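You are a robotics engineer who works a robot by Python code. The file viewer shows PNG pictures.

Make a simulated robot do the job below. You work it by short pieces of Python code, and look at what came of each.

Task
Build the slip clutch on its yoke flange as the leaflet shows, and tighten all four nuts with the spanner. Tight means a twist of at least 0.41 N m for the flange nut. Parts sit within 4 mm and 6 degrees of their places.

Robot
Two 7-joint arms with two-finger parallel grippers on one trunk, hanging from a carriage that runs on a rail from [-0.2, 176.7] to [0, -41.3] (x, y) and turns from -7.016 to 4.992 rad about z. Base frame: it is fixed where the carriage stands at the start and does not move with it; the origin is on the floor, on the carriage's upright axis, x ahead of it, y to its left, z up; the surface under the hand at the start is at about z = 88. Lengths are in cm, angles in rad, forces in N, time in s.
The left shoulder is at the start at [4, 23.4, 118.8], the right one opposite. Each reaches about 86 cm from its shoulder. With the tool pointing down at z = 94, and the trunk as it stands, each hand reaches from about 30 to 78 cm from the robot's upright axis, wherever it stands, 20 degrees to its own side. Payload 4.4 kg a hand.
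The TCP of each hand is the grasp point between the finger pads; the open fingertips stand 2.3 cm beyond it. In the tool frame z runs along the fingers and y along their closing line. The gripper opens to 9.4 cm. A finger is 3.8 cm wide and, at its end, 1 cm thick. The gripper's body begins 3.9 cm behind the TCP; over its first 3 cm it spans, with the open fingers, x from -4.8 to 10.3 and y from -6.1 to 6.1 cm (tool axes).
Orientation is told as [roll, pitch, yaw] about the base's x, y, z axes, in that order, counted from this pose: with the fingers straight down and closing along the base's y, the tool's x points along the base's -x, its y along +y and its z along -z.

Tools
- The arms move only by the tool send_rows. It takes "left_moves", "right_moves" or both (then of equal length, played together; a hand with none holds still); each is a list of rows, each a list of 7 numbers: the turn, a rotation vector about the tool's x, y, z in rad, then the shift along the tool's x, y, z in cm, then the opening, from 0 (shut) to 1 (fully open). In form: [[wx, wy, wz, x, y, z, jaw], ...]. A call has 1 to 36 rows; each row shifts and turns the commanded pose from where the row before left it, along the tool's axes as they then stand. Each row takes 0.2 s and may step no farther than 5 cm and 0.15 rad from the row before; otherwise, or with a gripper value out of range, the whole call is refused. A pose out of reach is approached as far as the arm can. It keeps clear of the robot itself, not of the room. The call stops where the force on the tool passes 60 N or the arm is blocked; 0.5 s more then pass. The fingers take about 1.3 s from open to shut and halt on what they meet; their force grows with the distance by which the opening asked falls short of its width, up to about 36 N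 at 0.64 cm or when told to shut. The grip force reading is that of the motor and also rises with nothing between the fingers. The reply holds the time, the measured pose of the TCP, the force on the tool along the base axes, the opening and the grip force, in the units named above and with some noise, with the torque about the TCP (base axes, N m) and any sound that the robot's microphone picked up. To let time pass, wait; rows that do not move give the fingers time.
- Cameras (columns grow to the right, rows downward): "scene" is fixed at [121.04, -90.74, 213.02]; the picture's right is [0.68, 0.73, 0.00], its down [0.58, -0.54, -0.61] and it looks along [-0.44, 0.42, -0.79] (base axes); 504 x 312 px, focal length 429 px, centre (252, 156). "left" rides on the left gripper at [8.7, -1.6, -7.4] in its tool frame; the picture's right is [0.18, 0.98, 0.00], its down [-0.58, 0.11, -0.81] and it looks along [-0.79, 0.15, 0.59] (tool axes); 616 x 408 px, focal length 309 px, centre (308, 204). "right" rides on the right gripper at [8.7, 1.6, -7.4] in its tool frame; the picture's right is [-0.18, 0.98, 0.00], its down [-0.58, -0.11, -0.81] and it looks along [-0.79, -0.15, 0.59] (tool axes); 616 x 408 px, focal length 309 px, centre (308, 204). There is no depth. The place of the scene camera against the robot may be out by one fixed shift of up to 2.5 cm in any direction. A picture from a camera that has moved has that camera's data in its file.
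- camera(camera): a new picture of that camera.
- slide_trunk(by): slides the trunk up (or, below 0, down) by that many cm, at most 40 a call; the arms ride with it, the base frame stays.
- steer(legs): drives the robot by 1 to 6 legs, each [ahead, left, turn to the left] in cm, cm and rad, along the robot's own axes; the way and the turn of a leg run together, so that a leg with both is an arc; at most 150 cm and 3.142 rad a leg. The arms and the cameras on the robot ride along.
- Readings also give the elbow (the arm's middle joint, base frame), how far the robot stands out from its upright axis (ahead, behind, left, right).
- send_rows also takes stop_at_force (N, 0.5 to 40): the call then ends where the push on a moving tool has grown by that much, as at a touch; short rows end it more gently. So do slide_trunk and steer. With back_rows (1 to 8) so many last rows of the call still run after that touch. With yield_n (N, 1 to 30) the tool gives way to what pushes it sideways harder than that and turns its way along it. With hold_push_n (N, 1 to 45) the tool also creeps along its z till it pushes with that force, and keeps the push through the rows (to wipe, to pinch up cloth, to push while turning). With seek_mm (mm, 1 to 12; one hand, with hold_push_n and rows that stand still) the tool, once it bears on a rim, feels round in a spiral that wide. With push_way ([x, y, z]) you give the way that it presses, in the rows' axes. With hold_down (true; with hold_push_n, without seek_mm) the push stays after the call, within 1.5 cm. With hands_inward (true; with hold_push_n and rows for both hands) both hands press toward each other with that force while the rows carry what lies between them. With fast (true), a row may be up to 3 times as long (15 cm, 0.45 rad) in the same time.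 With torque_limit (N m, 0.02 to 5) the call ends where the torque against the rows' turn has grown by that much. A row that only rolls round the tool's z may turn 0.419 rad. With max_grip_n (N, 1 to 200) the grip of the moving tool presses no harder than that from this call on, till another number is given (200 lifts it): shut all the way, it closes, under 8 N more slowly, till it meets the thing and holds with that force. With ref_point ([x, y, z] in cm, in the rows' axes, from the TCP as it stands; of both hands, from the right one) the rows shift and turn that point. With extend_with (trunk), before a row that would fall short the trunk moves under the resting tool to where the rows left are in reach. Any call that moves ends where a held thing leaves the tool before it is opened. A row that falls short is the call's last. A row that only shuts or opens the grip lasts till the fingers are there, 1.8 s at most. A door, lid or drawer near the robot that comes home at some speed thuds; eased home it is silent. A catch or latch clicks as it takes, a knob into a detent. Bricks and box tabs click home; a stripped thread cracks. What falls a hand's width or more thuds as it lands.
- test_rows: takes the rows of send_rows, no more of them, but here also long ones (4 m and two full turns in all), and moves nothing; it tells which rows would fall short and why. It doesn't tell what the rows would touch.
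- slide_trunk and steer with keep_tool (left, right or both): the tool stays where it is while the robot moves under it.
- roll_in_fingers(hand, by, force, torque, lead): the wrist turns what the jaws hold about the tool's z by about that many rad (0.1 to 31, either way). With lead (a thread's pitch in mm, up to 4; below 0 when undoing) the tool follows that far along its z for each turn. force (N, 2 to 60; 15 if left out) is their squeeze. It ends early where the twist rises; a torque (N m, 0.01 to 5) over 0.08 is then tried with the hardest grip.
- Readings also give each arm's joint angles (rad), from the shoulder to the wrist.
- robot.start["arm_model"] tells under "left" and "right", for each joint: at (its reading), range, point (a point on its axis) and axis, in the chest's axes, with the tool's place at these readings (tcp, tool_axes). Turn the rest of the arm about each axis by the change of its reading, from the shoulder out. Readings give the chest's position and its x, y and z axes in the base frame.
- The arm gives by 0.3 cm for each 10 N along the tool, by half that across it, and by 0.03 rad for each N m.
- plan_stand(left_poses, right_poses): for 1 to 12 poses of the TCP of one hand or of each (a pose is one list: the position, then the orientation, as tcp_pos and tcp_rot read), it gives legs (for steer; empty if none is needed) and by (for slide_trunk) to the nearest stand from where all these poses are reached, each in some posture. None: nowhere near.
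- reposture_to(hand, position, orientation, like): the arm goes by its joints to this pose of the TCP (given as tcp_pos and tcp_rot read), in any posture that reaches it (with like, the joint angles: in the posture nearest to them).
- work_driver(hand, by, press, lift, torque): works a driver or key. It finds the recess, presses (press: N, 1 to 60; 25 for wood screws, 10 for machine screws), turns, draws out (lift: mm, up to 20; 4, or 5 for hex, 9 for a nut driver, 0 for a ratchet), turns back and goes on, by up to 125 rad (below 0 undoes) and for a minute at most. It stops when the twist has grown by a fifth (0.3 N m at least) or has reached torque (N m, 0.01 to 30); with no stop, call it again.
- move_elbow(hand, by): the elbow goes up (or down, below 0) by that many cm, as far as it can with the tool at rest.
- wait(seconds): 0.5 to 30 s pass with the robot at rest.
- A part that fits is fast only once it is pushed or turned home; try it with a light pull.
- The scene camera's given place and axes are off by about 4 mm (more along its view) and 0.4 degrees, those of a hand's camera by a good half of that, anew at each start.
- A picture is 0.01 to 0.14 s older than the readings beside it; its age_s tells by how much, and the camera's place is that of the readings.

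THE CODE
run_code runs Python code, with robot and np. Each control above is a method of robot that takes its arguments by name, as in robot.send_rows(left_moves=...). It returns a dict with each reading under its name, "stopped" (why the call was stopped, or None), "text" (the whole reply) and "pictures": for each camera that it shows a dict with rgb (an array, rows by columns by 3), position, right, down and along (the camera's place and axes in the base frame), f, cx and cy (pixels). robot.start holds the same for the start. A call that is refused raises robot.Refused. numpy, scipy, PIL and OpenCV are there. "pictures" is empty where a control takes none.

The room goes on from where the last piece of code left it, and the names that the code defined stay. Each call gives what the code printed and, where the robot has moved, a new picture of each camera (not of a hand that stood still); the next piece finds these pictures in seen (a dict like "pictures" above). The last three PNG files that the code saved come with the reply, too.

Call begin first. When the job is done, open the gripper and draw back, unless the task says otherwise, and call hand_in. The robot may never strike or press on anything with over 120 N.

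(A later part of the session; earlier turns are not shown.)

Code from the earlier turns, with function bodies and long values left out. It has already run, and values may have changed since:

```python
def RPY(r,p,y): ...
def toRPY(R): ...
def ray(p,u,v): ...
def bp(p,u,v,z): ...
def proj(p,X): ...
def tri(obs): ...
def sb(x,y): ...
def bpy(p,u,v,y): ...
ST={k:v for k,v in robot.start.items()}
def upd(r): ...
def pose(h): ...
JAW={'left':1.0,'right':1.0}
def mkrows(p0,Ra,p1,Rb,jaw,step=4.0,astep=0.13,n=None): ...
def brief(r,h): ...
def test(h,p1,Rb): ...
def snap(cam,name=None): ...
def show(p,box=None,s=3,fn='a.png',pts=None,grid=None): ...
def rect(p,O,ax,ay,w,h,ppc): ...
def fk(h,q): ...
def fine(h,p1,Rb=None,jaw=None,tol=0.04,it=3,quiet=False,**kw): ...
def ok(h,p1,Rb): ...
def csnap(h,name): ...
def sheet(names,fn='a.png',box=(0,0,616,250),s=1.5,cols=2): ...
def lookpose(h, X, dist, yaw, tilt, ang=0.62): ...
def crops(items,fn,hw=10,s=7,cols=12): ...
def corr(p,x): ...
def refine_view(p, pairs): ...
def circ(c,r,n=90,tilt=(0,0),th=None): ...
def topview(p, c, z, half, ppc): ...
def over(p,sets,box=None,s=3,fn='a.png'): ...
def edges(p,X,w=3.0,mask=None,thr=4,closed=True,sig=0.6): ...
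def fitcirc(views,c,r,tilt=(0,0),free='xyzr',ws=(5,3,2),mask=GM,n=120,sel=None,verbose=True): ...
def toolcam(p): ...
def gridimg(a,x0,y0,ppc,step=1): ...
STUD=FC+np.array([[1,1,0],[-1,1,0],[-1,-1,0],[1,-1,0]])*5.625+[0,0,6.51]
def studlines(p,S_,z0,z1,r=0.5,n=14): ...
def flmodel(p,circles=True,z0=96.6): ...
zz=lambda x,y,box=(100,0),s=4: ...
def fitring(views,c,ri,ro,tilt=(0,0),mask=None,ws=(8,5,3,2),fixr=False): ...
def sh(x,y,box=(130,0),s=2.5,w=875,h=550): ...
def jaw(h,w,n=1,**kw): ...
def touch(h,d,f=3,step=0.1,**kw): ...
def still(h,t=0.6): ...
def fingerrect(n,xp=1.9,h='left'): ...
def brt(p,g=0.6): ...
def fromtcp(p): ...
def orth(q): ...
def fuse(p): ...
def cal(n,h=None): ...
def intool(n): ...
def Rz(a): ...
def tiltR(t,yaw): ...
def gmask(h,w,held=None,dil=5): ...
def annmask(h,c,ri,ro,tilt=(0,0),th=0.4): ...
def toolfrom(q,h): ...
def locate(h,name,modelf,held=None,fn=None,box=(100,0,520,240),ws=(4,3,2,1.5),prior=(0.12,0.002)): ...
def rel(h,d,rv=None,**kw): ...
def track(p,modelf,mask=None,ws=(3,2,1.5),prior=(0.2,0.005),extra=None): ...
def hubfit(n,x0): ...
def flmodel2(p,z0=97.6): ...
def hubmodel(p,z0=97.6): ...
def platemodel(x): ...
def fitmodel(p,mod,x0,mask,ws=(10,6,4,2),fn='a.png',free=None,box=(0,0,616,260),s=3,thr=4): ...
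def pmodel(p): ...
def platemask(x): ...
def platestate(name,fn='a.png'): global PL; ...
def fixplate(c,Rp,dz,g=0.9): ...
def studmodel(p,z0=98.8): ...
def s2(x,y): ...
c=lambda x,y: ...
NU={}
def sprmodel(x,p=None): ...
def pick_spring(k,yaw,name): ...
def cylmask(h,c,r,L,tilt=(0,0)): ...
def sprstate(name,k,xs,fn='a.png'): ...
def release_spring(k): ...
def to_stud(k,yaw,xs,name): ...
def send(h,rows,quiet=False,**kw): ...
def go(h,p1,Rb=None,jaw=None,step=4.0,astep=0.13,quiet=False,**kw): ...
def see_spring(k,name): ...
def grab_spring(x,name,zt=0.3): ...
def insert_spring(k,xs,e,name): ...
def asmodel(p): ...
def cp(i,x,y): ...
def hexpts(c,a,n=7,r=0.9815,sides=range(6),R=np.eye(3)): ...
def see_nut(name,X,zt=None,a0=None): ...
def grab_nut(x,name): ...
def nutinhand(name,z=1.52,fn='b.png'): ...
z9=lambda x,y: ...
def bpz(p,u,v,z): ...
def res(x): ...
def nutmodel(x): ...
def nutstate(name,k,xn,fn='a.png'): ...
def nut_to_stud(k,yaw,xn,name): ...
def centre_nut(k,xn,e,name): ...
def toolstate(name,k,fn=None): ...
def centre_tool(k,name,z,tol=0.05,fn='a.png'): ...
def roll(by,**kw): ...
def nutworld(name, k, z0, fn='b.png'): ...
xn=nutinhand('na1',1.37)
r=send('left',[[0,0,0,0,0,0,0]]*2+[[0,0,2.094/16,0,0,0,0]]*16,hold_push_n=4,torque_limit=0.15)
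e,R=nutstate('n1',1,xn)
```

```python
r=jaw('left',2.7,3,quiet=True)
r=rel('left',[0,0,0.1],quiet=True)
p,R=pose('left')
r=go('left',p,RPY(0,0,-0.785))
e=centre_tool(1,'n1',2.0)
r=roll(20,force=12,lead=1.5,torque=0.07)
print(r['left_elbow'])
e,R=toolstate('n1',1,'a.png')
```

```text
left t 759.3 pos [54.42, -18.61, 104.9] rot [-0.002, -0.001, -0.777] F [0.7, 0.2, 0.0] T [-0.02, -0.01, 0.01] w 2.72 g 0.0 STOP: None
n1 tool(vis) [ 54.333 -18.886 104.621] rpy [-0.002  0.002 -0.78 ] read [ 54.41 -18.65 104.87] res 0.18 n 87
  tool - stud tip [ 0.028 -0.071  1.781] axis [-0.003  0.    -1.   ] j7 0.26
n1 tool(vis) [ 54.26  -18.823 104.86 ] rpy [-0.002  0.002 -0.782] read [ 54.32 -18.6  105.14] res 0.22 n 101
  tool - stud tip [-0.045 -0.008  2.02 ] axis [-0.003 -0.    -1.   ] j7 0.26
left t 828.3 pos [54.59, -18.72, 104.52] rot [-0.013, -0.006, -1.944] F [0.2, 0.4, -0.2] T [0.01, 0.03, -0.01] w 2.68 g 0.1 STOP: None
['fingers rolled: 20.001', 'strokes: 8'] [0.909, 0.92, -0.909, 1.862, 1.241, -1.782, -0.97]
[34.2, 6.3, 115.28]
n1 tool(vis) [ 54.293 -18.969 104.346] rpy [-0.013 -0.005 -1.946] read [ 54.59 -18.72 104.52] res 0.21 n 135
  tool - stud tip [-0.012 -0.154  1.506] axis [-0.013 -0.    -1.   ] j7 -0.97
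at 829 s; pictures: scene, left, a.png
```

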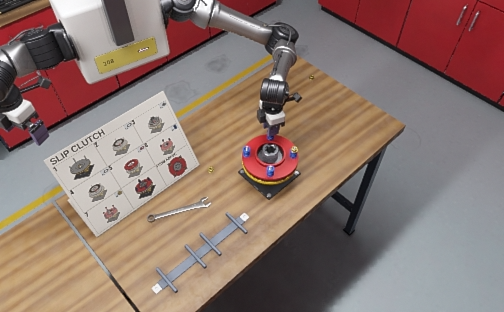

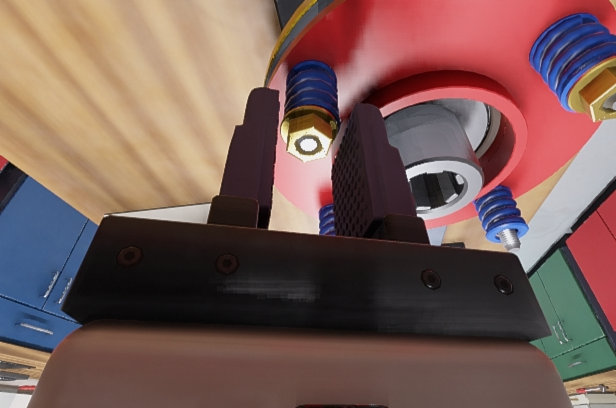

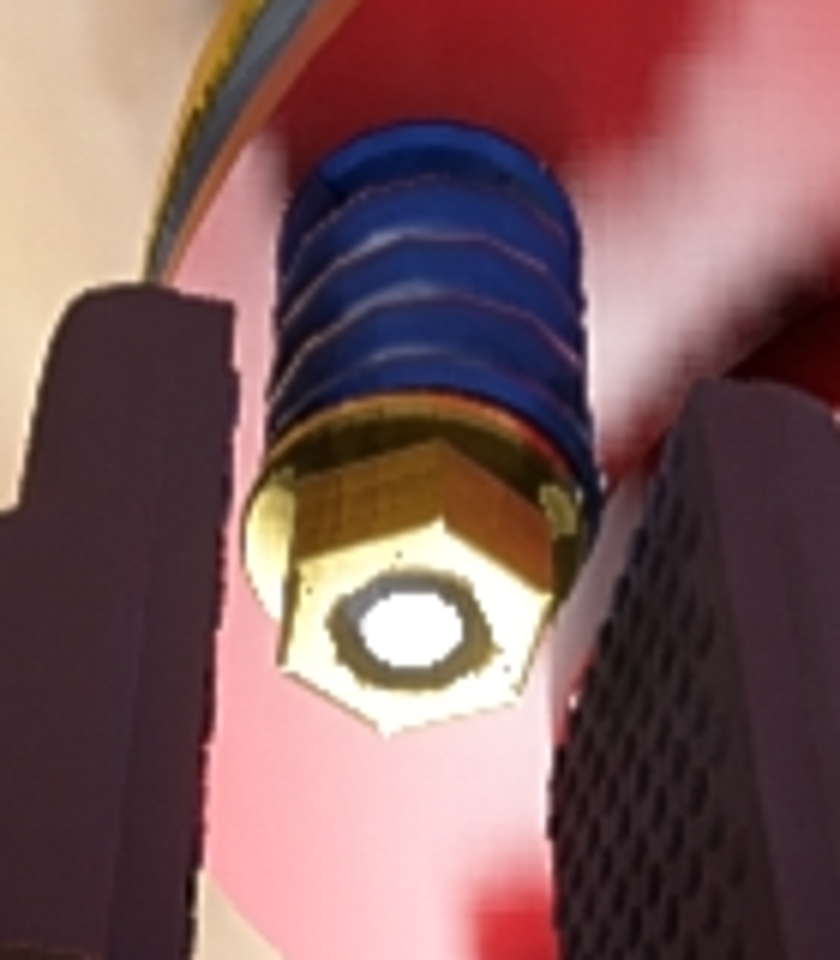

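```python
x=nutworld('n1',1,102.9)
r=upd(robot.move_elbow(hand='left',by=10)); print(r['left_elbow'],r['left_joint angles'])
p,R=pose('left'); yaw=toRPY(R)[2]
r=go('left',p,RPY(0,0,yaw+np.pi/3),quiet=True)
e=centre_tool(1,'n1',1.52)
r=roll(14,force=12,lead=1.5,torque=0.07)
print(r['left_elbow'])
e,R=toolstate('n1',1,'a.png')
x=nutworld('n1',1,102.7)
```

```text
fit [102.831   0.237   0.      0.   ] res 0.46 [7, 7, 4, 7, 7, 7, 19]
nut top z 102.831 corner angle 13.6
[35.98, 7.9, 124.39] [1.367, 1.016, -1.536, 1.861, 1.44, -1.477, -0.899]
n1 tool(vis) [ 54.442 -18.932 104.327] rpy [ 0.001  0.003 -0.905] read [ 54.52 -18.74 104.61] res 0.20 n 82
  tool - stud tip [ 0.137 -0.117  1.487] axis [-0.001  0.003 -1.   ] j7 0.145
n1 tool(vis) [ 54.366 -18.874 104.427] rpy [ 0.002  0.003 -0.906] read [ 54.47 -18.74 104.71] res 0.19 n 85
  tool - stud tip [ 0.061 -0.059  1.587] axis [-0.001  0.004 -1.   ] j7 0.145
n1 tool(vis) [ 54.288 -18.801 104.315] rpy [ 0.001  0.002 -0.905] read [ 54.38 -18.59 104.52] res 0.21 n 81
  tool - stud tip [-0.017  0.014  1.475] axis [-0.001  0.002 -1.   ] j7 0.145
left t 869.0 pos [54.57, -18.83, 104.39] rot [0.0, 0.001, -0.643] F [0.5, 0.8, 0.8] T [-0.01, 0.0, -0.02] w 2.68 g 0.1 STOP: the twist at the wrist rose to the torque asked for
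['fingers rolled: 6.859', 'strokes: 5', 'stopped: the twist at the wrist rose to the torque asked for'] [0.998, 0.96, -1.052, 1.868, 1.276, -1.691, 0.356]
[34.39, 6.97, 117.62]
n1 tool(vis) [ 54.443 -18.94  104.188] rpy [ 0.002  0.004 -0.643] read [ 54.57 -18.82 104.39] res 0.22 n 93
  tool - stud tip [ 0.138 -0.125  1.348] axis [-0.002  0.004 -1.   ] j7 0.356
fit [102.733   0.401   0.      0.   ] res 0.44 [6, 7, 7, 7, 7, 6, 17]
nut top z 102.733 corner angle 23.0
at 870 s; pictures: scene, left, a.png, b.png
```

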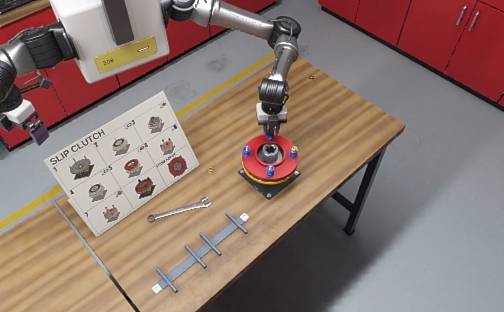

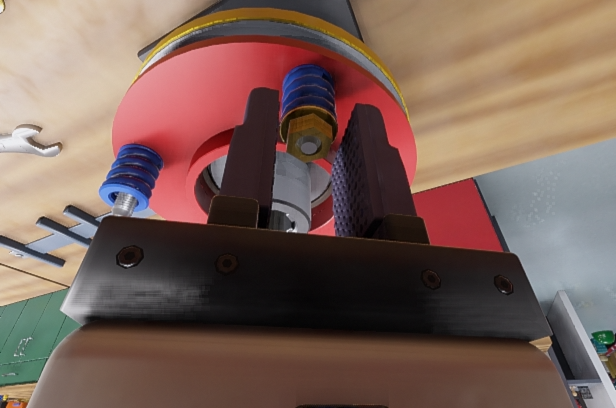

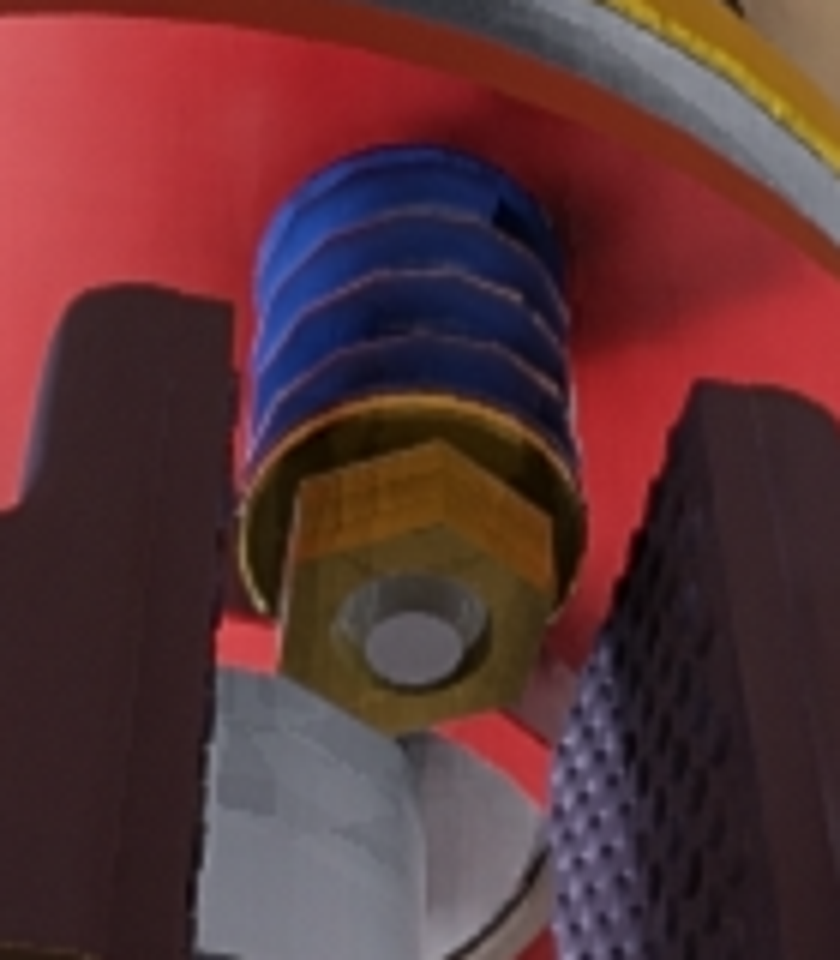

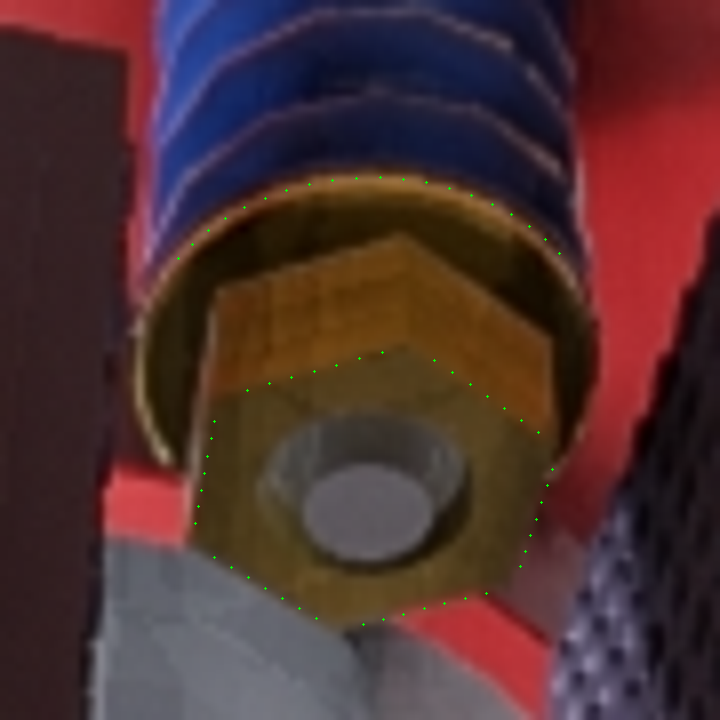

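```python
r=rel('left',[0,0,5],step=1.5,quiet=True)
r=upd(robot.move_elbow(hand='left',by=10)); print(r['left_elbow'],r['left_joint angles'])
R=RPY(0,0,-1.1)
T=np.array([NU['d'][0]+.11,NU['d'][1]+.24,109.5])
print(ok('left',T,R))
r=go('left',T,R,jaw=3.4/9.4)
r=go('left',[T[0],T[1],99],R,step=2.5,stop_at_force=8)
print(r['left_joint angles'],r['left_elbow'])
```

```text
[35.98, 7.89, 129.31] [1.592, 1.025, -1.709, 1.892, 1.543, -1.456, 0.419]
True
left t 874.1 pos [44.72, -38.25, 109.41] rot [-0.002, 0.005, -1.096] F [-0.3, 0.5, -0.8] T [0.0, -0.04, -0.02] w 3.38 g 0.2 STOP: None
left t 878.6 pos [44.83, -38.29, 98.97] rot [-0.001, -0.002, -1.101] F [-0.4, 0.3, 0.4] T [0.02, 0.01, 0.0] w 3.38 g 0.0 STOP: None
[1.435, 0.569, -1.822, 1.972, 1.332, -1.319, 0.543] [44.34, -6.49, 124.02]
at 879 s; pictures: scene, left
```

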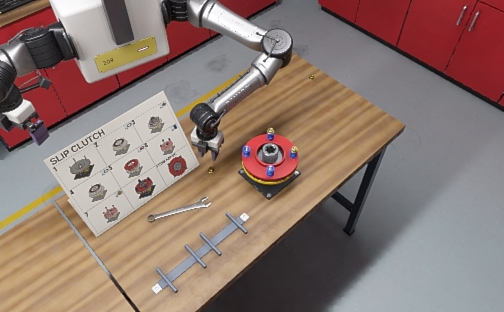

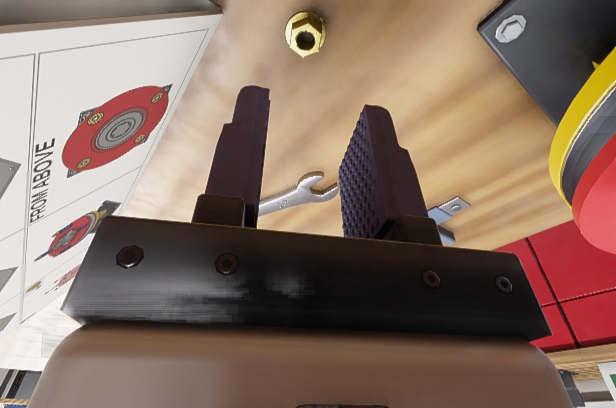

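```python
csnap('left','nd0'); q=cal('nd0'); t,R=pose('left')
lc_=bpz(q,222,12,88.2); print('leaflet corner',lc_, 'in tool',R.T@(lc_-t))
# leaflet edge points at body heights when TCP is at 90.4
for hgt in (6.2,9,12,16,20):
    Pq=lc_+np.array([-13.8/28*hgt,0,hgt]); print(hgt,(R.T@(Pq-np.array([t[0],t[1],90.4]))).round(1))
r=go('left',[T[0],T[1],92.6],R,step=1.0,stop_at_force=5)
x=see_nut('nd',NU['d'])
```

```text
leaflet corner [ 40.316 -40.069  88.2  ] in tool [ 0.479 -4.82  10.774]
6.2 [ 1.8 -7.6 -4. ]
9 [ 2.5 -8.8 -6.8]
12 [  3.1 -10.1  -9.8]
16 [  4.  -11.9 -13.8]
20 [  4.9 -13.6 -17.8]
left t 881.6 pos [44.96, -38.3, 92.74] rot [-0.001, -0.004, -1.101] F [-0.5, 0.0, 0.3] T [0.0, 0.02, 0.01] w 3.38 g 0.0 STOP: None
left t 882.2 pos [44.95, -38.31, 92.72] rot [-0.001, -0.004, -1.101] F [-0.2, 0.1, 0.2] T [-0.02, 0.01, 0.01] w 3.38 g 0.0 STOP: None
fit [ 0.173 -0.33   3.47  -0.06   0.   ] res 0.44 [7, 2, 0, 2, 7, 7, 30, 24]
at 882 s; pictures: scene, left, a.png
```

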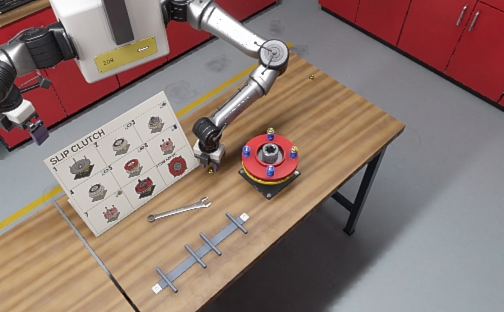

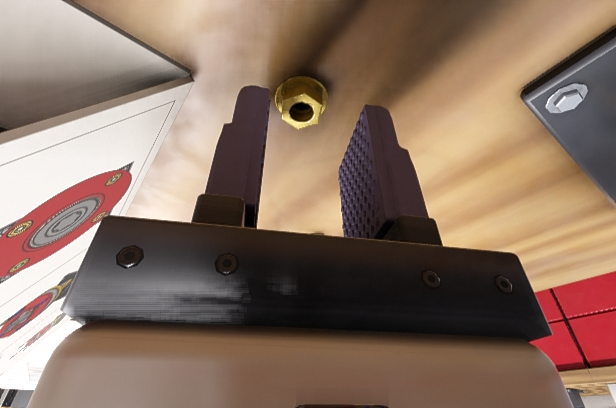

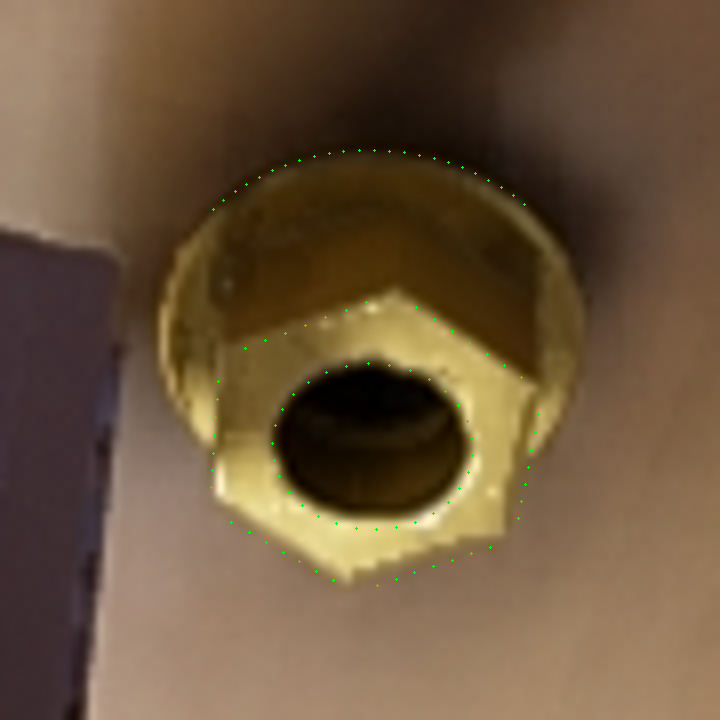

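```python
xn=grab_nut(x,'nd1')
xn=nutinhand('nd1',1.37)
p,R=pose('left'); r=go('left',[p[0]+0.8,p[1]+0.3,109],step=3,quiet=True)
print(ok('left',np.array([54.4,-29.8,109]),RPY(0,0,0.785)))
```

```text
left t 890.1 pos [44.58, -38.26, 90.48] rot [-0.001, -0.002, -1.063] F [-0.7, 0.0, 0.5] T [-0.03, 0.04, -0.02] w 2.1 g 0.0 STOP: stopped in row 20 (left hand): the force on the tool changed by as much as was asked; the commanded pose now lies on the row's line, as far along as the tool got
left t 891.2 pos [44.58, -38.25, 90.49] rot [-0.001, -0.002, -1.063] F [0.3, 0.3, -0.4] T [0.02, 0.02, -0.01] w 1.59 g 19.2 STOP: None
left t 893.0 pos [44.53, -38.17, 92.91] rot [-0.001, -0.002, -1.063] F [0.5, 0.3, 0.0] T [0.0, 0.0, 0.0] w 1.59 g 20.7 STOP: None
fit [-0.27   0.036  1.52   0.     0.   ] res 0.31 [6, 7, 5, 7, 28, 19]
fit [-0.13   0.009  1.37   0.     0.   ] res 0.27 [6, 7, 6, 7, 28, 19]
True
at 895 s; pictures: scene, left, b.png
```

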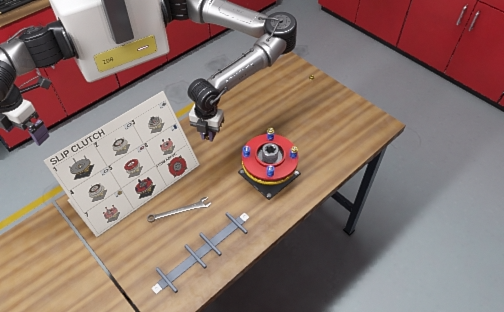

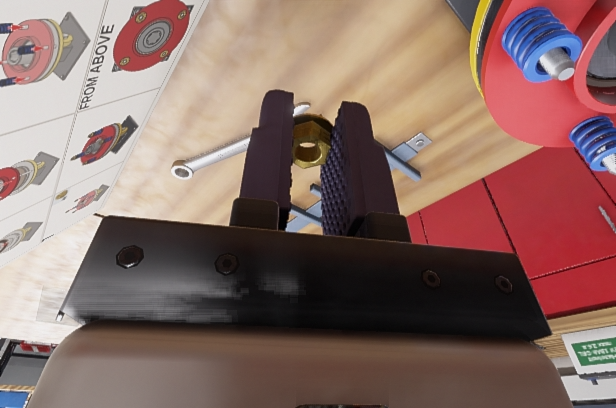

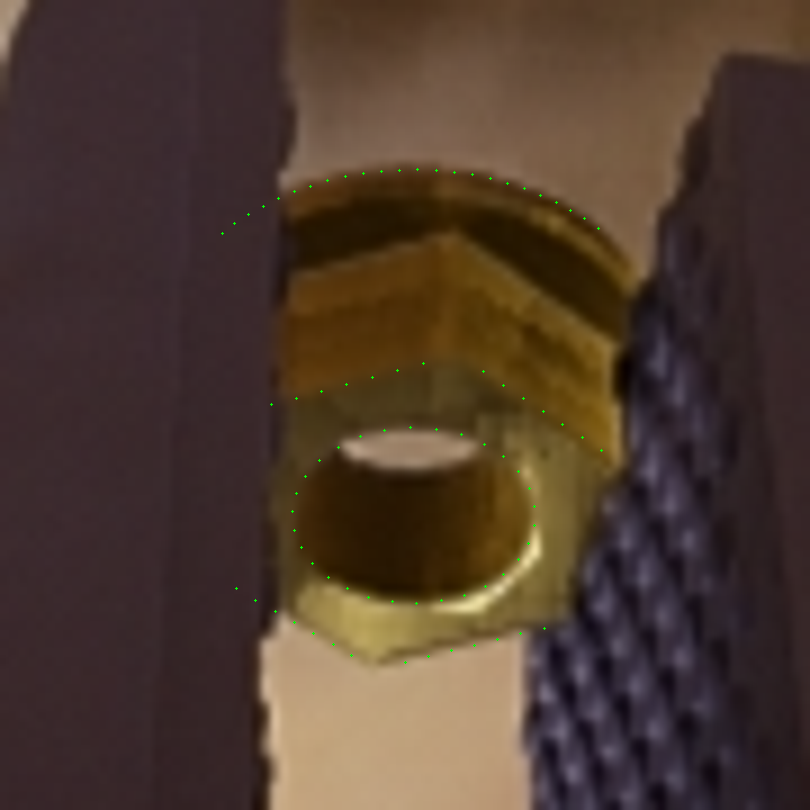

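```python
e,R=nut_to_stud(2,0.785,xn,'n2')
print(ST['left_elbow'])
e,R=centre_nut(2,xn,e,'n2')
```

```text
left t 899.1 pos [54.1, -30.03, 106.38] rot [0.003, -0.001, 0.781] F [0.0, -0.1, 0.1] T [0.01, 0.01, -0.03] w 1.59 g 20.2 STOP: None
[1.536, 0.763, -1.702, 1.833, 1.504, -1.429, 2.054]
n2 tool(vis) [ 54.093 -30.106 106.112] rpy [ 0.003 -0.     0.782] read [ 54.14 -30.   106.37] res 0.23 n 136
nut bottom - stud tip [-0.125  0.056  0.962] tool axis [-0.002  0.003 -1.   ] F [-0.4, -0.2, 0.0]
[41.59, -0.31, 127.31]
n2 tool(vis) [ 54.155 -30.155 105.721] rpy [ 0.004 -0.     0.78 ] read [ 54.26 -29.99 105.93] res 0.22 n 134
nut bottom - stud tip [-0.063  0.007  0.571] tool axis [-0.003  0.003 -1.   ] F [0.5, 0.0, -0.3]
n2 tool(vis) [ 54.158 -30.149 105.408] rpy [0.004 0.    0.78 ] read [ 54.22 -30.07 105.6 ] res 0.24 n 118
nut bottom - stud tip [-0.062  0.013  0.258] tool axis [-0.003  0.003 -1.   ] F [-0.3, -0.2, -0.3]
n2 tool(vis) [ 54.302 -30.155 105.411] rpy [0.004 0.001 0.781] read [ 54.44 -30.05 105.65] res 0.23 n 126
nut bottom - stud tip [0.083 0.006 0.261] tool axis [-0.003  0.002 -1.   ] F [0.8, -0.3, -0.2]
n2 tool(vis) [ 54.222 -30.221 105.302] rpy [0.003 0.002 0.781] read [ 54.3  -30.01 105.66] res 0.24 n 112
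nut bottom - stud tip [ 0.002 -0.063  0.151] tool axis [-0.003  0.001 -1.   ] F [-0.7, 0.3, -0.2]
n2 tool(vis) [ 54.151 -30.149 105.294] rpy [0.003 0.001 0.781] read [ 54.14 -29.96 105.51] res 0.22 n 111
nut bottom - stud tip [-0.069  0.011  0.143] tool axis [-0.003  0.002 -1.   ] F [0.8, 0.9, 0.0]
left t 908.2 pos [54.38, -29.92, 105.01] rot [0.003, -0.002, 0.779] F [-0.3, 0.3, 0.2] T [-0.03, -0.06, -0.03] w 1.59 g 20.2 STOP: stopped in row 17 (left hand): the force on the tool changed by as much as was asked; the commanded pose now lies on the row's line, as far along as the tool got
n2 tool(vis) [ 54.269 -30.123 104.786] rpy [0.003 0.001 0.78 ] read [ 54.38 -29.92 105.01] res 0.23 n 100
nut bottom - stud tip [ 0.051  0.036 -0.364] tool axis [-0.002  0.001 -1.   ] F [0.4, 0.1, 0.9]
at 909 s; pictures: scene, left, a.png
```

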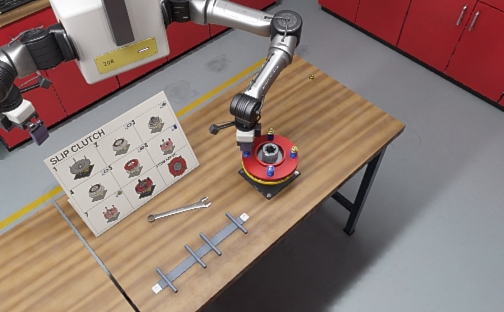

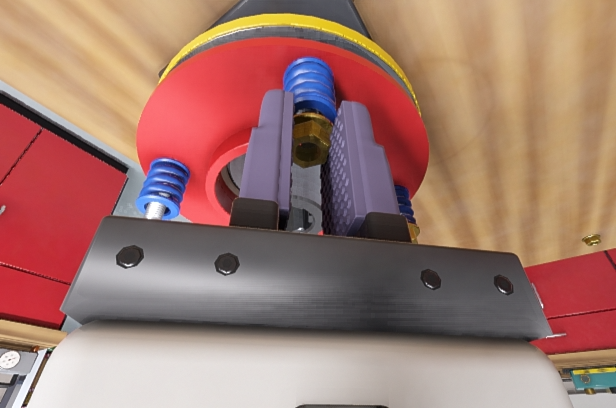

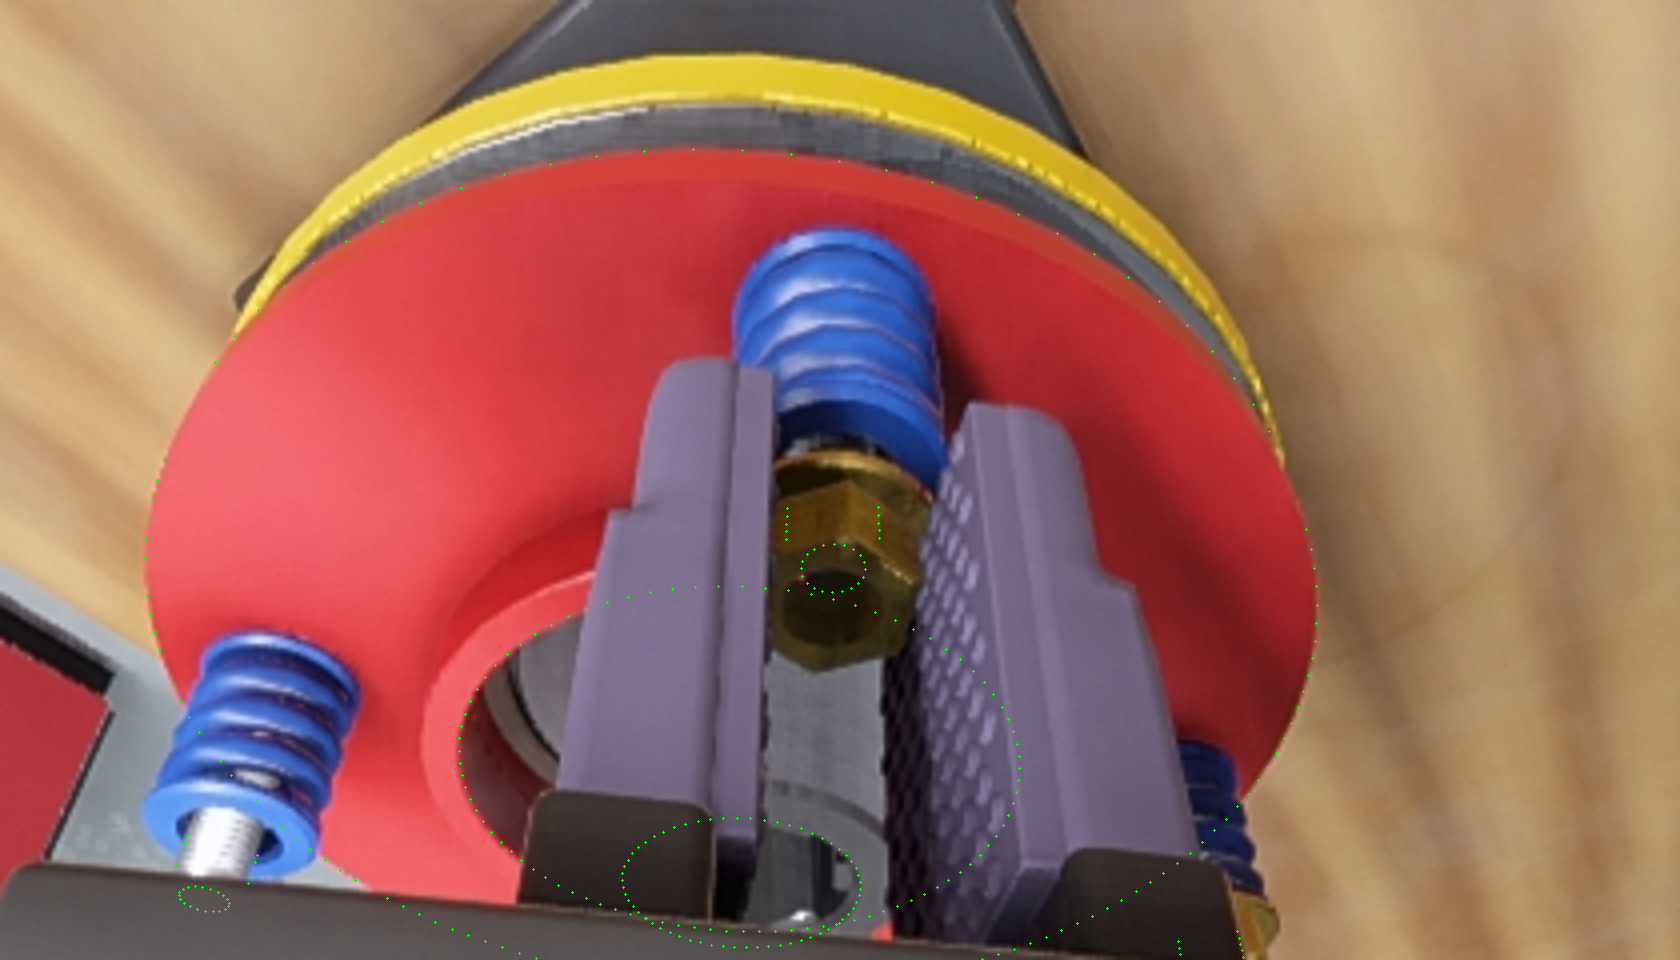

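```python
r=send('left',[[0,0,0,0,0,0,0]]*2+[[0,0,2.094/16,0,0,0,0]]*16,hold_push_n=4,torque_limit=0.15,ref_point=[float(xn[0]),0,0])
e,R=nutstate('n2',2,xn,None)
assert not r['stopped'] and e[2]<-0.3
r=jaw('left',2.7,3,quiet=True)
r=rel('left',[0,0,0.2],quiet=True)
p,R=pose('left')
r=go('left',STUD[2]+[0.11,0.17,2.22],RPY(0,0,0.785))
e=centre_tool(2,'n2',2.0)
r=roll(20,force=12,lead=1.5,torque=0.07)
print(r['left_elbow'])
e,R=toolstate('n2',2,'a.png')
x=nutworld('n2',2,102.9)
```

```text
left t 912.9 pos [54.44, -29.53, 104.9] rot [0.0, 0.008, -1.308] F [1.8, 4.4, 2.5] T [-0.02, 0.0, 0.06] w 1.59 g 19.7 STOP: None
n2 tool(vis) [ 54.391 -30.066 104.612] rpy [-0.     0.006 -1.312] read [ 54.44 -29.53 104.9 ] res 0.18 n 159
nut bottom - stud tip [ 0.115 -0.112 -0.539] tool axis [-0.002  0.006 -1.   ] F [2.3, 3.2, 2.5]
left t 919.7 pos [54.58, -29.95, 104.9] rot [0.001, 0.007, 0.788] F [-0.2, 0.1, -0.2] T [0.01, 0.02, 0.03] w 2.75 g 0.1 STOP: None
n2 tool(vis) [ 54.422 -30.068 104.606] rpy [0.002 0.01  0.786] read [ 54.56 -29.95 104.86] res 0.19 n 88
  tool - stud tip [ 0.117 -0.003  1.766] axis [-0.009 -0.005 -1.   ] j7 2.037
n2 tool(vis) [ 54.276 -30.06  104.818] rpy [0.002 0.011 0.785] read [ 54.33 -29.79 105.  ] res 0.19 n 92
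  tool - stud tip [-0.029  0.005  1.978] axis [-0.009 -0.006 -1.   ] j7 2.04
left t 980.5 pos [54.52, -29.69, 104.52] rot [0.006, -0.011, 2.766] F [0.0, 0.1, -0.7] T [-0.01, -0.02, 0.0] w 2.66 g 0.0 STOP: None
['fingers rolled: 20.001', 'strokes: 7'] [1.129, 0.724, -1.189, 1.806, 1.279, -1.721, -2.321]
[39.84, -0.99, 117.06]
n2 tool(vis) [ 54.148 -30.014 104.316] rpy [ 0.005 -0.013  2.768] read [ 54.52 -29.69 104.52] res 0.27 n 112
  tool - stud tip [-0.157  0.051  1.476] axis [-0.014 -0.    -1.   ] j7 -2.321
fit [102.819   0.675   0.      0.   ] res 0.42 [5, 7, 7, 7, 7, 7, 18]
nut top z 102.819 corner angle 38.7
at 981 s; pictures: scene, left, a.png, b.png
```

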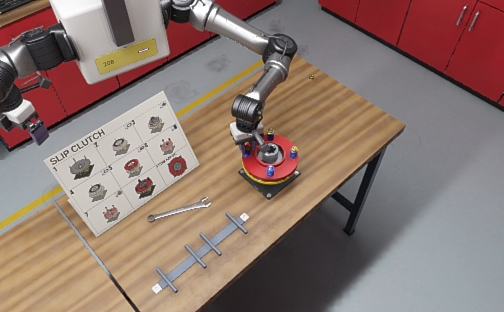

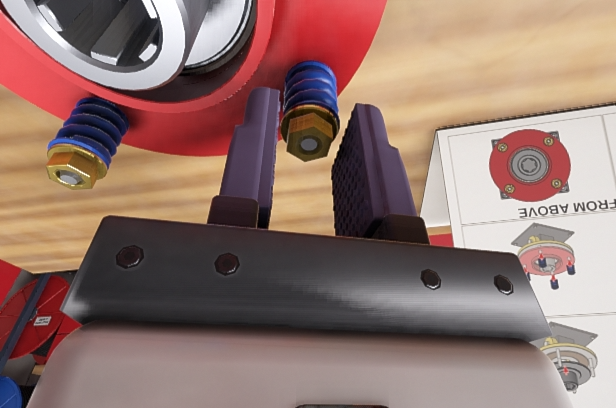

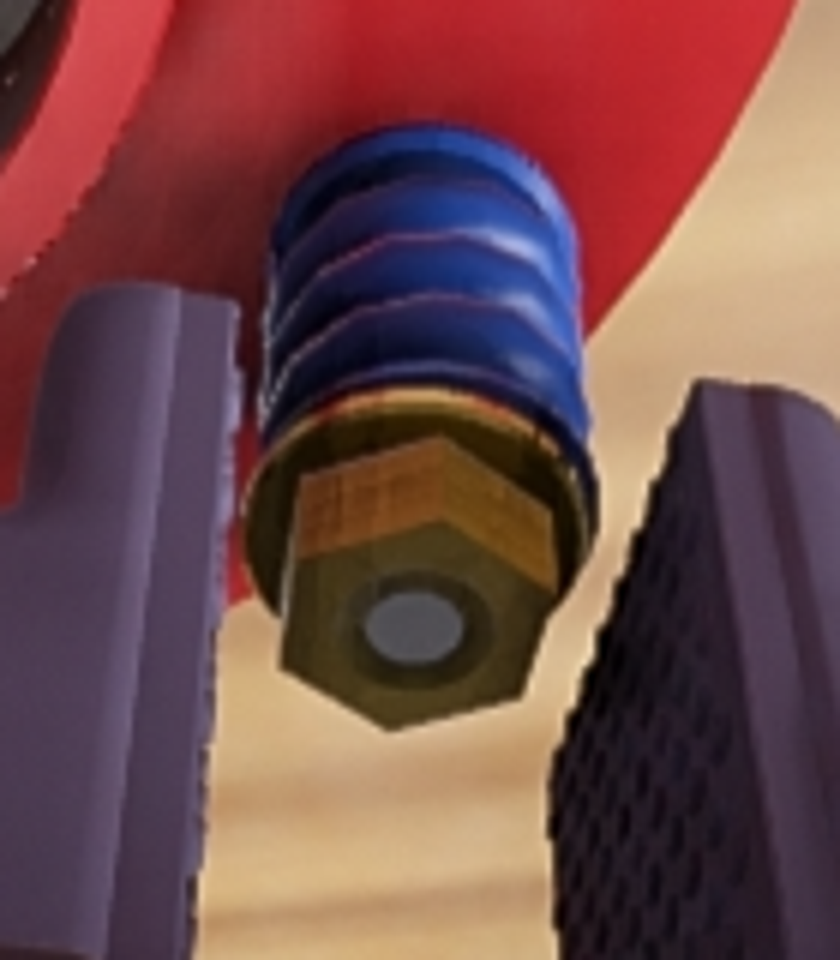

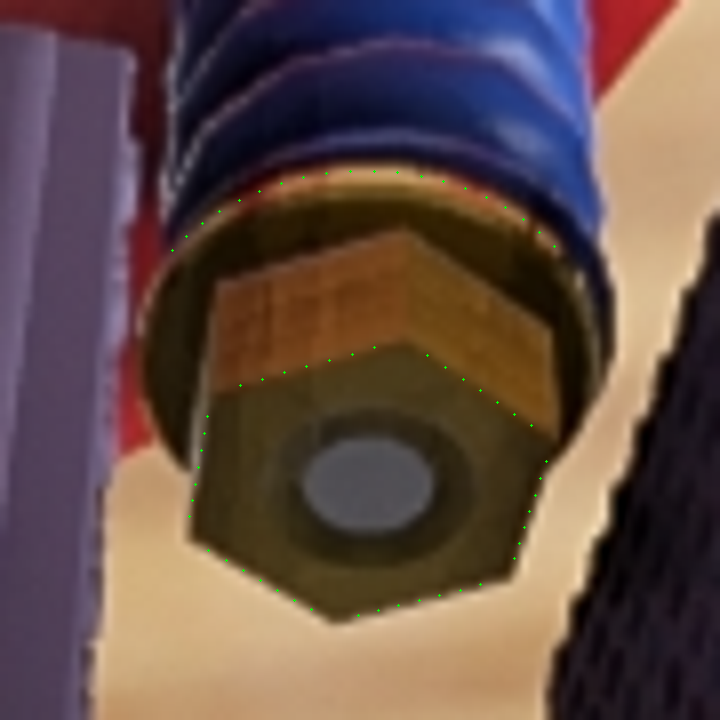

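```python
def spin(a,h='left',**kw):
    n=int(np.ceil(abs(a)/0.2)); return send(h,[[0,0,a/n,0,0,0,JAW[h]]]*n,quiet=True,**kw)
r=upd(robot.move_elbow(hand='left',by=9)); print(r['left_elbow'],r['left_joint angles'])
r=rel('left',[0,0,1.2],quiet=True)
r=spin(-4*np.pi/3)
p,R=pose('left'); yaw=toRPY(R)[2]; print(yaw)
r=go('left',STUD[2]+[0.11,0.17,2.6],RPY(0,0,yaw),quiet=True)
r=go('left',STUD[2]+[0.11,0.17,1.8],RPY(0,0,yaw),quiet=True,step=0.4,stop_at_force=4)
e=centre_tool(2,'n2',1.52)
r=roll(14,force=12,lead=1.5,torque=0.07)
print(r['left_elbow'])
e,R=toolstate('n2',2,'a.png')
x=nutworld('n2',2,102.7)
```

```text
[42.06, -0.03, 125.84] [1.503, 0.763, -1.689, 1.81, 1.494, -1.424, -2.264]
0.68
n2 tool(vis) [ 54.377 -30.05  104.425] rpy [-0.     0.     0.678] read [ 54.41 -30.01 104.67] res 0.21 n 80
  tool - stud tip [0.072 0.015 1.585] axis [-0. -0. -1.] j7 1.934
n2 tool(vis) [ 54.246 -30.046 104.409] rpy [0.001 0.002 0.678] read [ 54.34 -29.85 104.57] res 0.22 n 83
  tool - stud tip [-0.059  0.019  1.569] axis [-0.002 -0.    -1.   ] j7 1.937
n2 tool(vis) [ 54.238 -30.054 104.425] rpy [0.    0.001 0.678] read [ 54.34 -29.85 104.57] res 0.21 n 79
  tool - stud tip [-0.067  0.011  1.585] axis [-0.001 -0.001 -1.   ] j7 1.937
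n2 tool(vis) [ 54.378 -30.05  104.415] rpy [-0.001  0.001  0.678] read [ 54.35 -29.9  104.59] res 0.23 n 81
  tool - stud tip [0.073 0.015 1.575] axis [-0.    -0.001 -1.   ] j7 1.934
n2 tool(vis) [ 54.382 -30.048 104.303] rpy [0.    0.002 0.678] read [ 54.35 -29.87 104.52] res 0.22 n 80
  tool - stud tip [0.077 0.017 1.463] axis [-0.001 -0.001 -1.   ] j7 1.934
left t 1018.2 pos [54.55, -29.8, 104.38] rot [0.003, 0.001, -2.171] F [-0.1, -0.2, -0.2] T [0.02, -0.02, 0.01] w 2.66 g 0.1 STOP: the twist at the wrist rose to the torque asked for
['fingers rolled: 6.824', 'strokes: 4', 'stopped: the twist at the wrist rose to the torque asked for'] [1.258, 0.754, -1.372, 1.813, 1.347, -1.606, -0.944]
[40.58, -0.19, 119.79]
n2 tool(vis) [ 54.172 -30.117 104.229] rpy [ 0.006 -0.003 -2.172] read [ 54.55 -29.8  104.38] res 0.22 n 48
  tool - stud tip [-0.133 -0.052  1.389] axis [ 0.003 -0.006 -1.   ] j7 -0.944
fit [102.632   0.928   0.      0.   ] res 0.29 [7, 5, 7, 7, 7, 2, 17]
nut top z 102.631 corner angle 53.2
at 1019 s; pictures: scene, left, a.png, b.png
```

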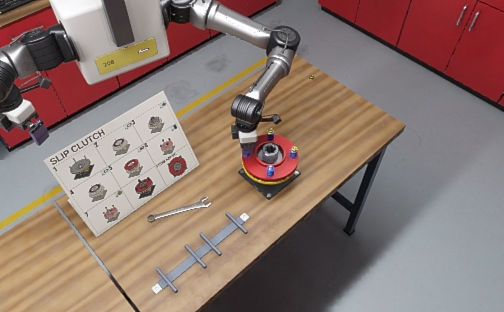

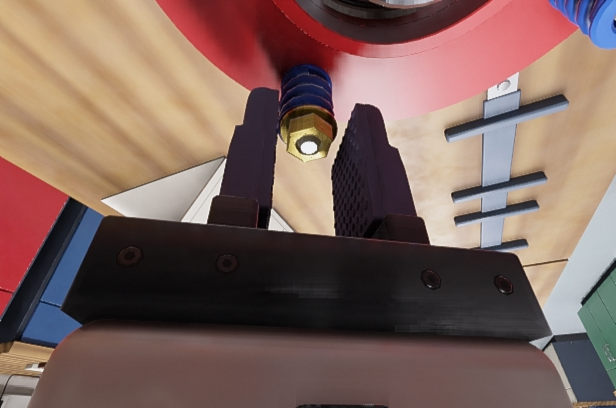

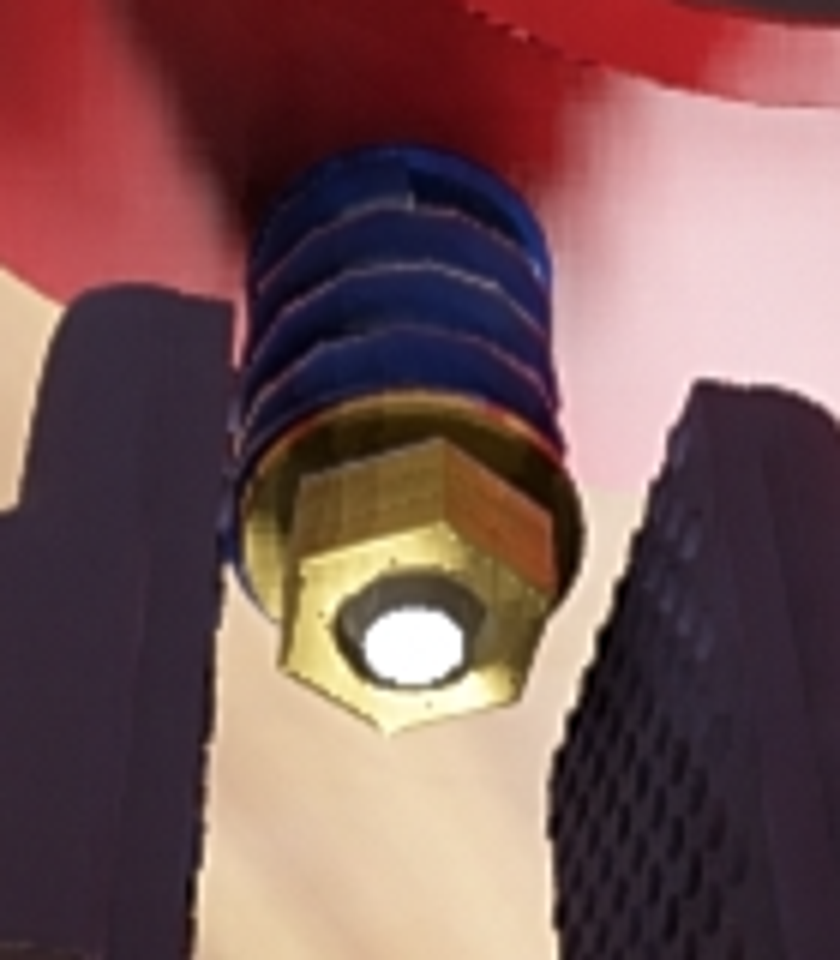

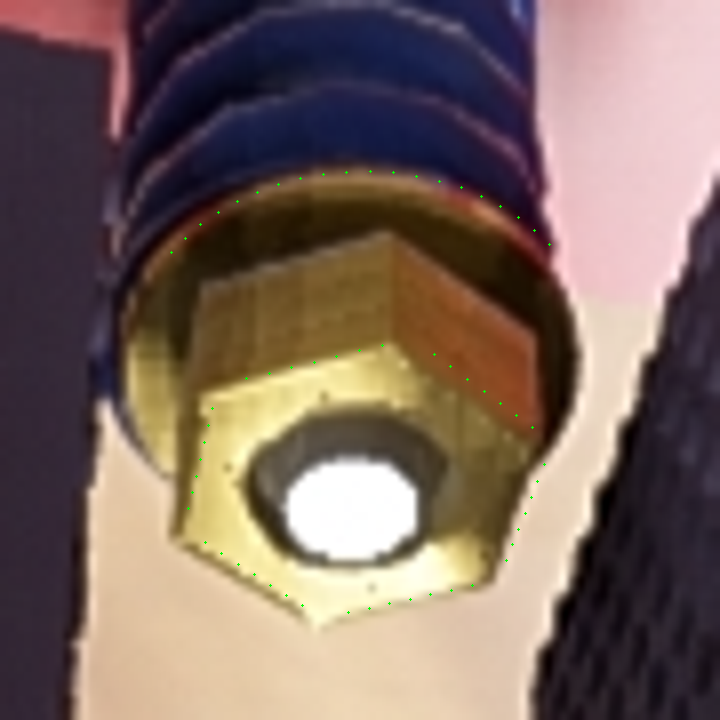

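```python
r=rel('left',[0,0,5.5],step=1.5,quiet=True)
r=upd(robot.move_elbow(hand='left',by=8)); print(r['left_elbow'],r['left_joint angles'])
R=RPY(0,0,0.0)
T=np.array([NU['c'][0]+.11,NU['c'][1]+.24,110])
r=go('left',[50,-12,110],RPY(0,0,-0.8),jaw=3.4/9.4,quiet=True)
print(ok('left',T,R))
r=go('left',T,R,quiet=True)
r=go('left',[T[0],T[1],96],R,quiet=True)
r=go('left',[T[0],T[1],92.6],R,step=1.2,stop_at_force=5)
print(r['left_joint angles'],r['left_elbow'])
x=see_nut('nc',NU['c'])
```

```text
[41.66, -0.01, 130.14] [1.644, 0.766, -1.745, 1.836, 1.59, -1.436, -0.911]
True
left t 1029.4 pos [36.98, 24.74, 92.69] rot [0.006, 0.004, -0.003] F [-0.8, 0.6, 0.0] T [0.01, 0.04, 0.01] w 3.36 g 0.1 STOP: None
[1.635, 1.81, -2.187, 1.55, 1.559, -1.023, -0.054] [9.64, 19.87, 126.03]
left t 1030.0 pos [36.99, 24.74, 92.73] rot [0.006, 0.004, -0.003] F [0.6, -0.4, 0.3] T [0.03, 0.02, -0.01] w 3.36 g 0.1 STOP: None
fit [ 0.339 -0.672  3.478  0.162  0.   ] res 0.37 [7, 7, 7, 7, 4, 2, 29, 24]
at 1030 s; pictures: scene, left, a.png
```

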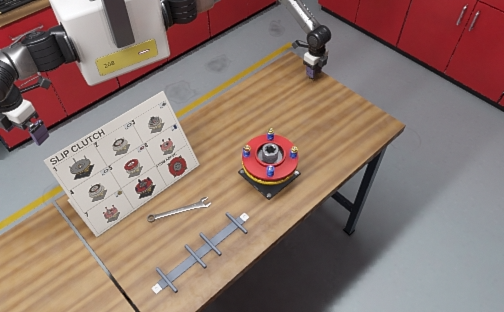

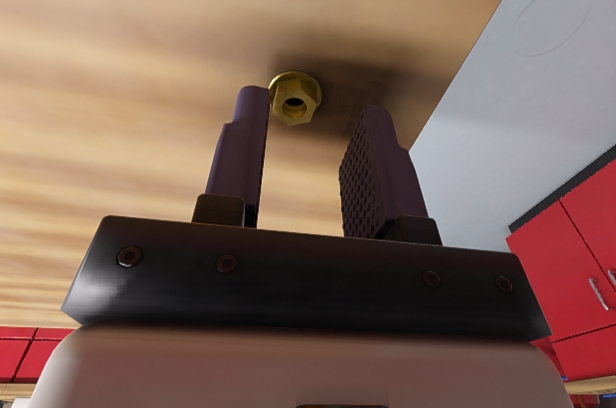

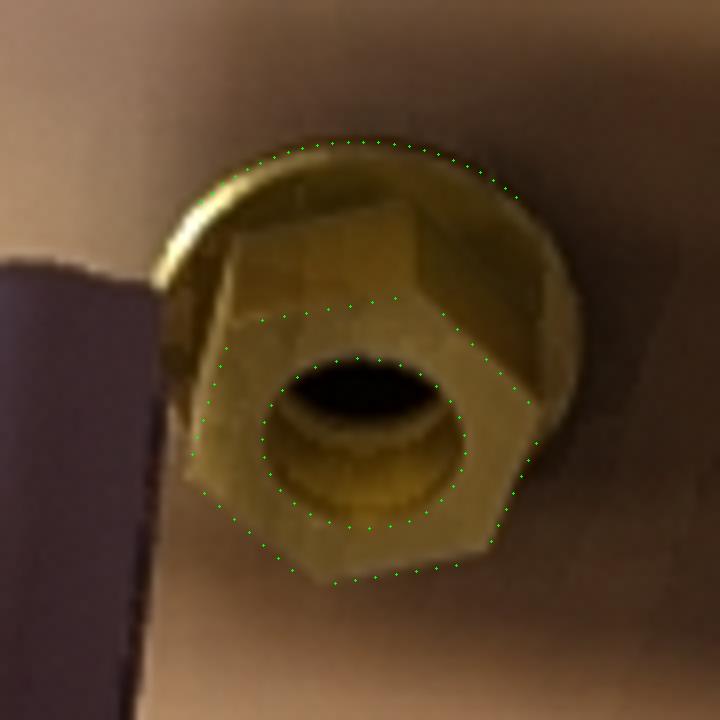

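```python
p,R=pose('left')
Xc=p+R@x[:3]
yw=toRPY(R@Rz(x[3]*0.8))[2]
r=go('left',[Xc[0],Xc[1],92.5],RPY(0,0,yw),step=0.5,quiet=True)
x=see_nut('nc',Xc[:2],a0=0.0)
xn=grab_nut(x,'nc1')
xn=nutinhand('nc1',1.37)
```

```text
left t 1031.4 pos [36.63, 23.94, 92.36] rot [0.0, -0.004, -0.131] F [0.1, -0.2, 0.8] T [-0.02, 0.02, -0.01] w 3.36 g 0.1 STOP: None
fit [0.076 0.104 3.11  0.034 0.   ] res 0.53 [7, 6, 5, 6, 6, 7, 27, 24]
left t 1038.2 pos [36.4, 24.09, 90.58] rot [-0.001, -0.003, -0.149] F [-0.4, 0.5, -0.1] T [0.03, 0.02, 0.01] w 2.05 g 0.0 STOP: stopped in row 18 (left hand): the force on the tool changed by as much as was asked; the commanded pose now lies on the row's line, as far along as the tool got
left t 1039.5 pos [36.4, 24.08, 90.59] rot [-0.001, -0.003, -0.149] F [0.2, 0.3, -0.9] T [0.0, -0.03, 0.02] w 1.62 g 20.5 STOP: None
left t 1041.3 pos [36.58, 24.21, 92.99] rot [-0.001, -0.003, -0.149] F [0.2, -0.8, 1.0] T [-0.02, -0.01, 0.01] w 1.62 g 21.1 STOP: None
fit [-0.286  0.039  1.52   0.     0.   ] res 0.32 [7, 7, 6, 7, 26, 14]
fit [-0.144  0.01   1.37   0.     0.   ] res 0.26 [7, 7, 6, 7, 25, 19]
at 1041 s; pictures: scene, left, a.png, b.png
```

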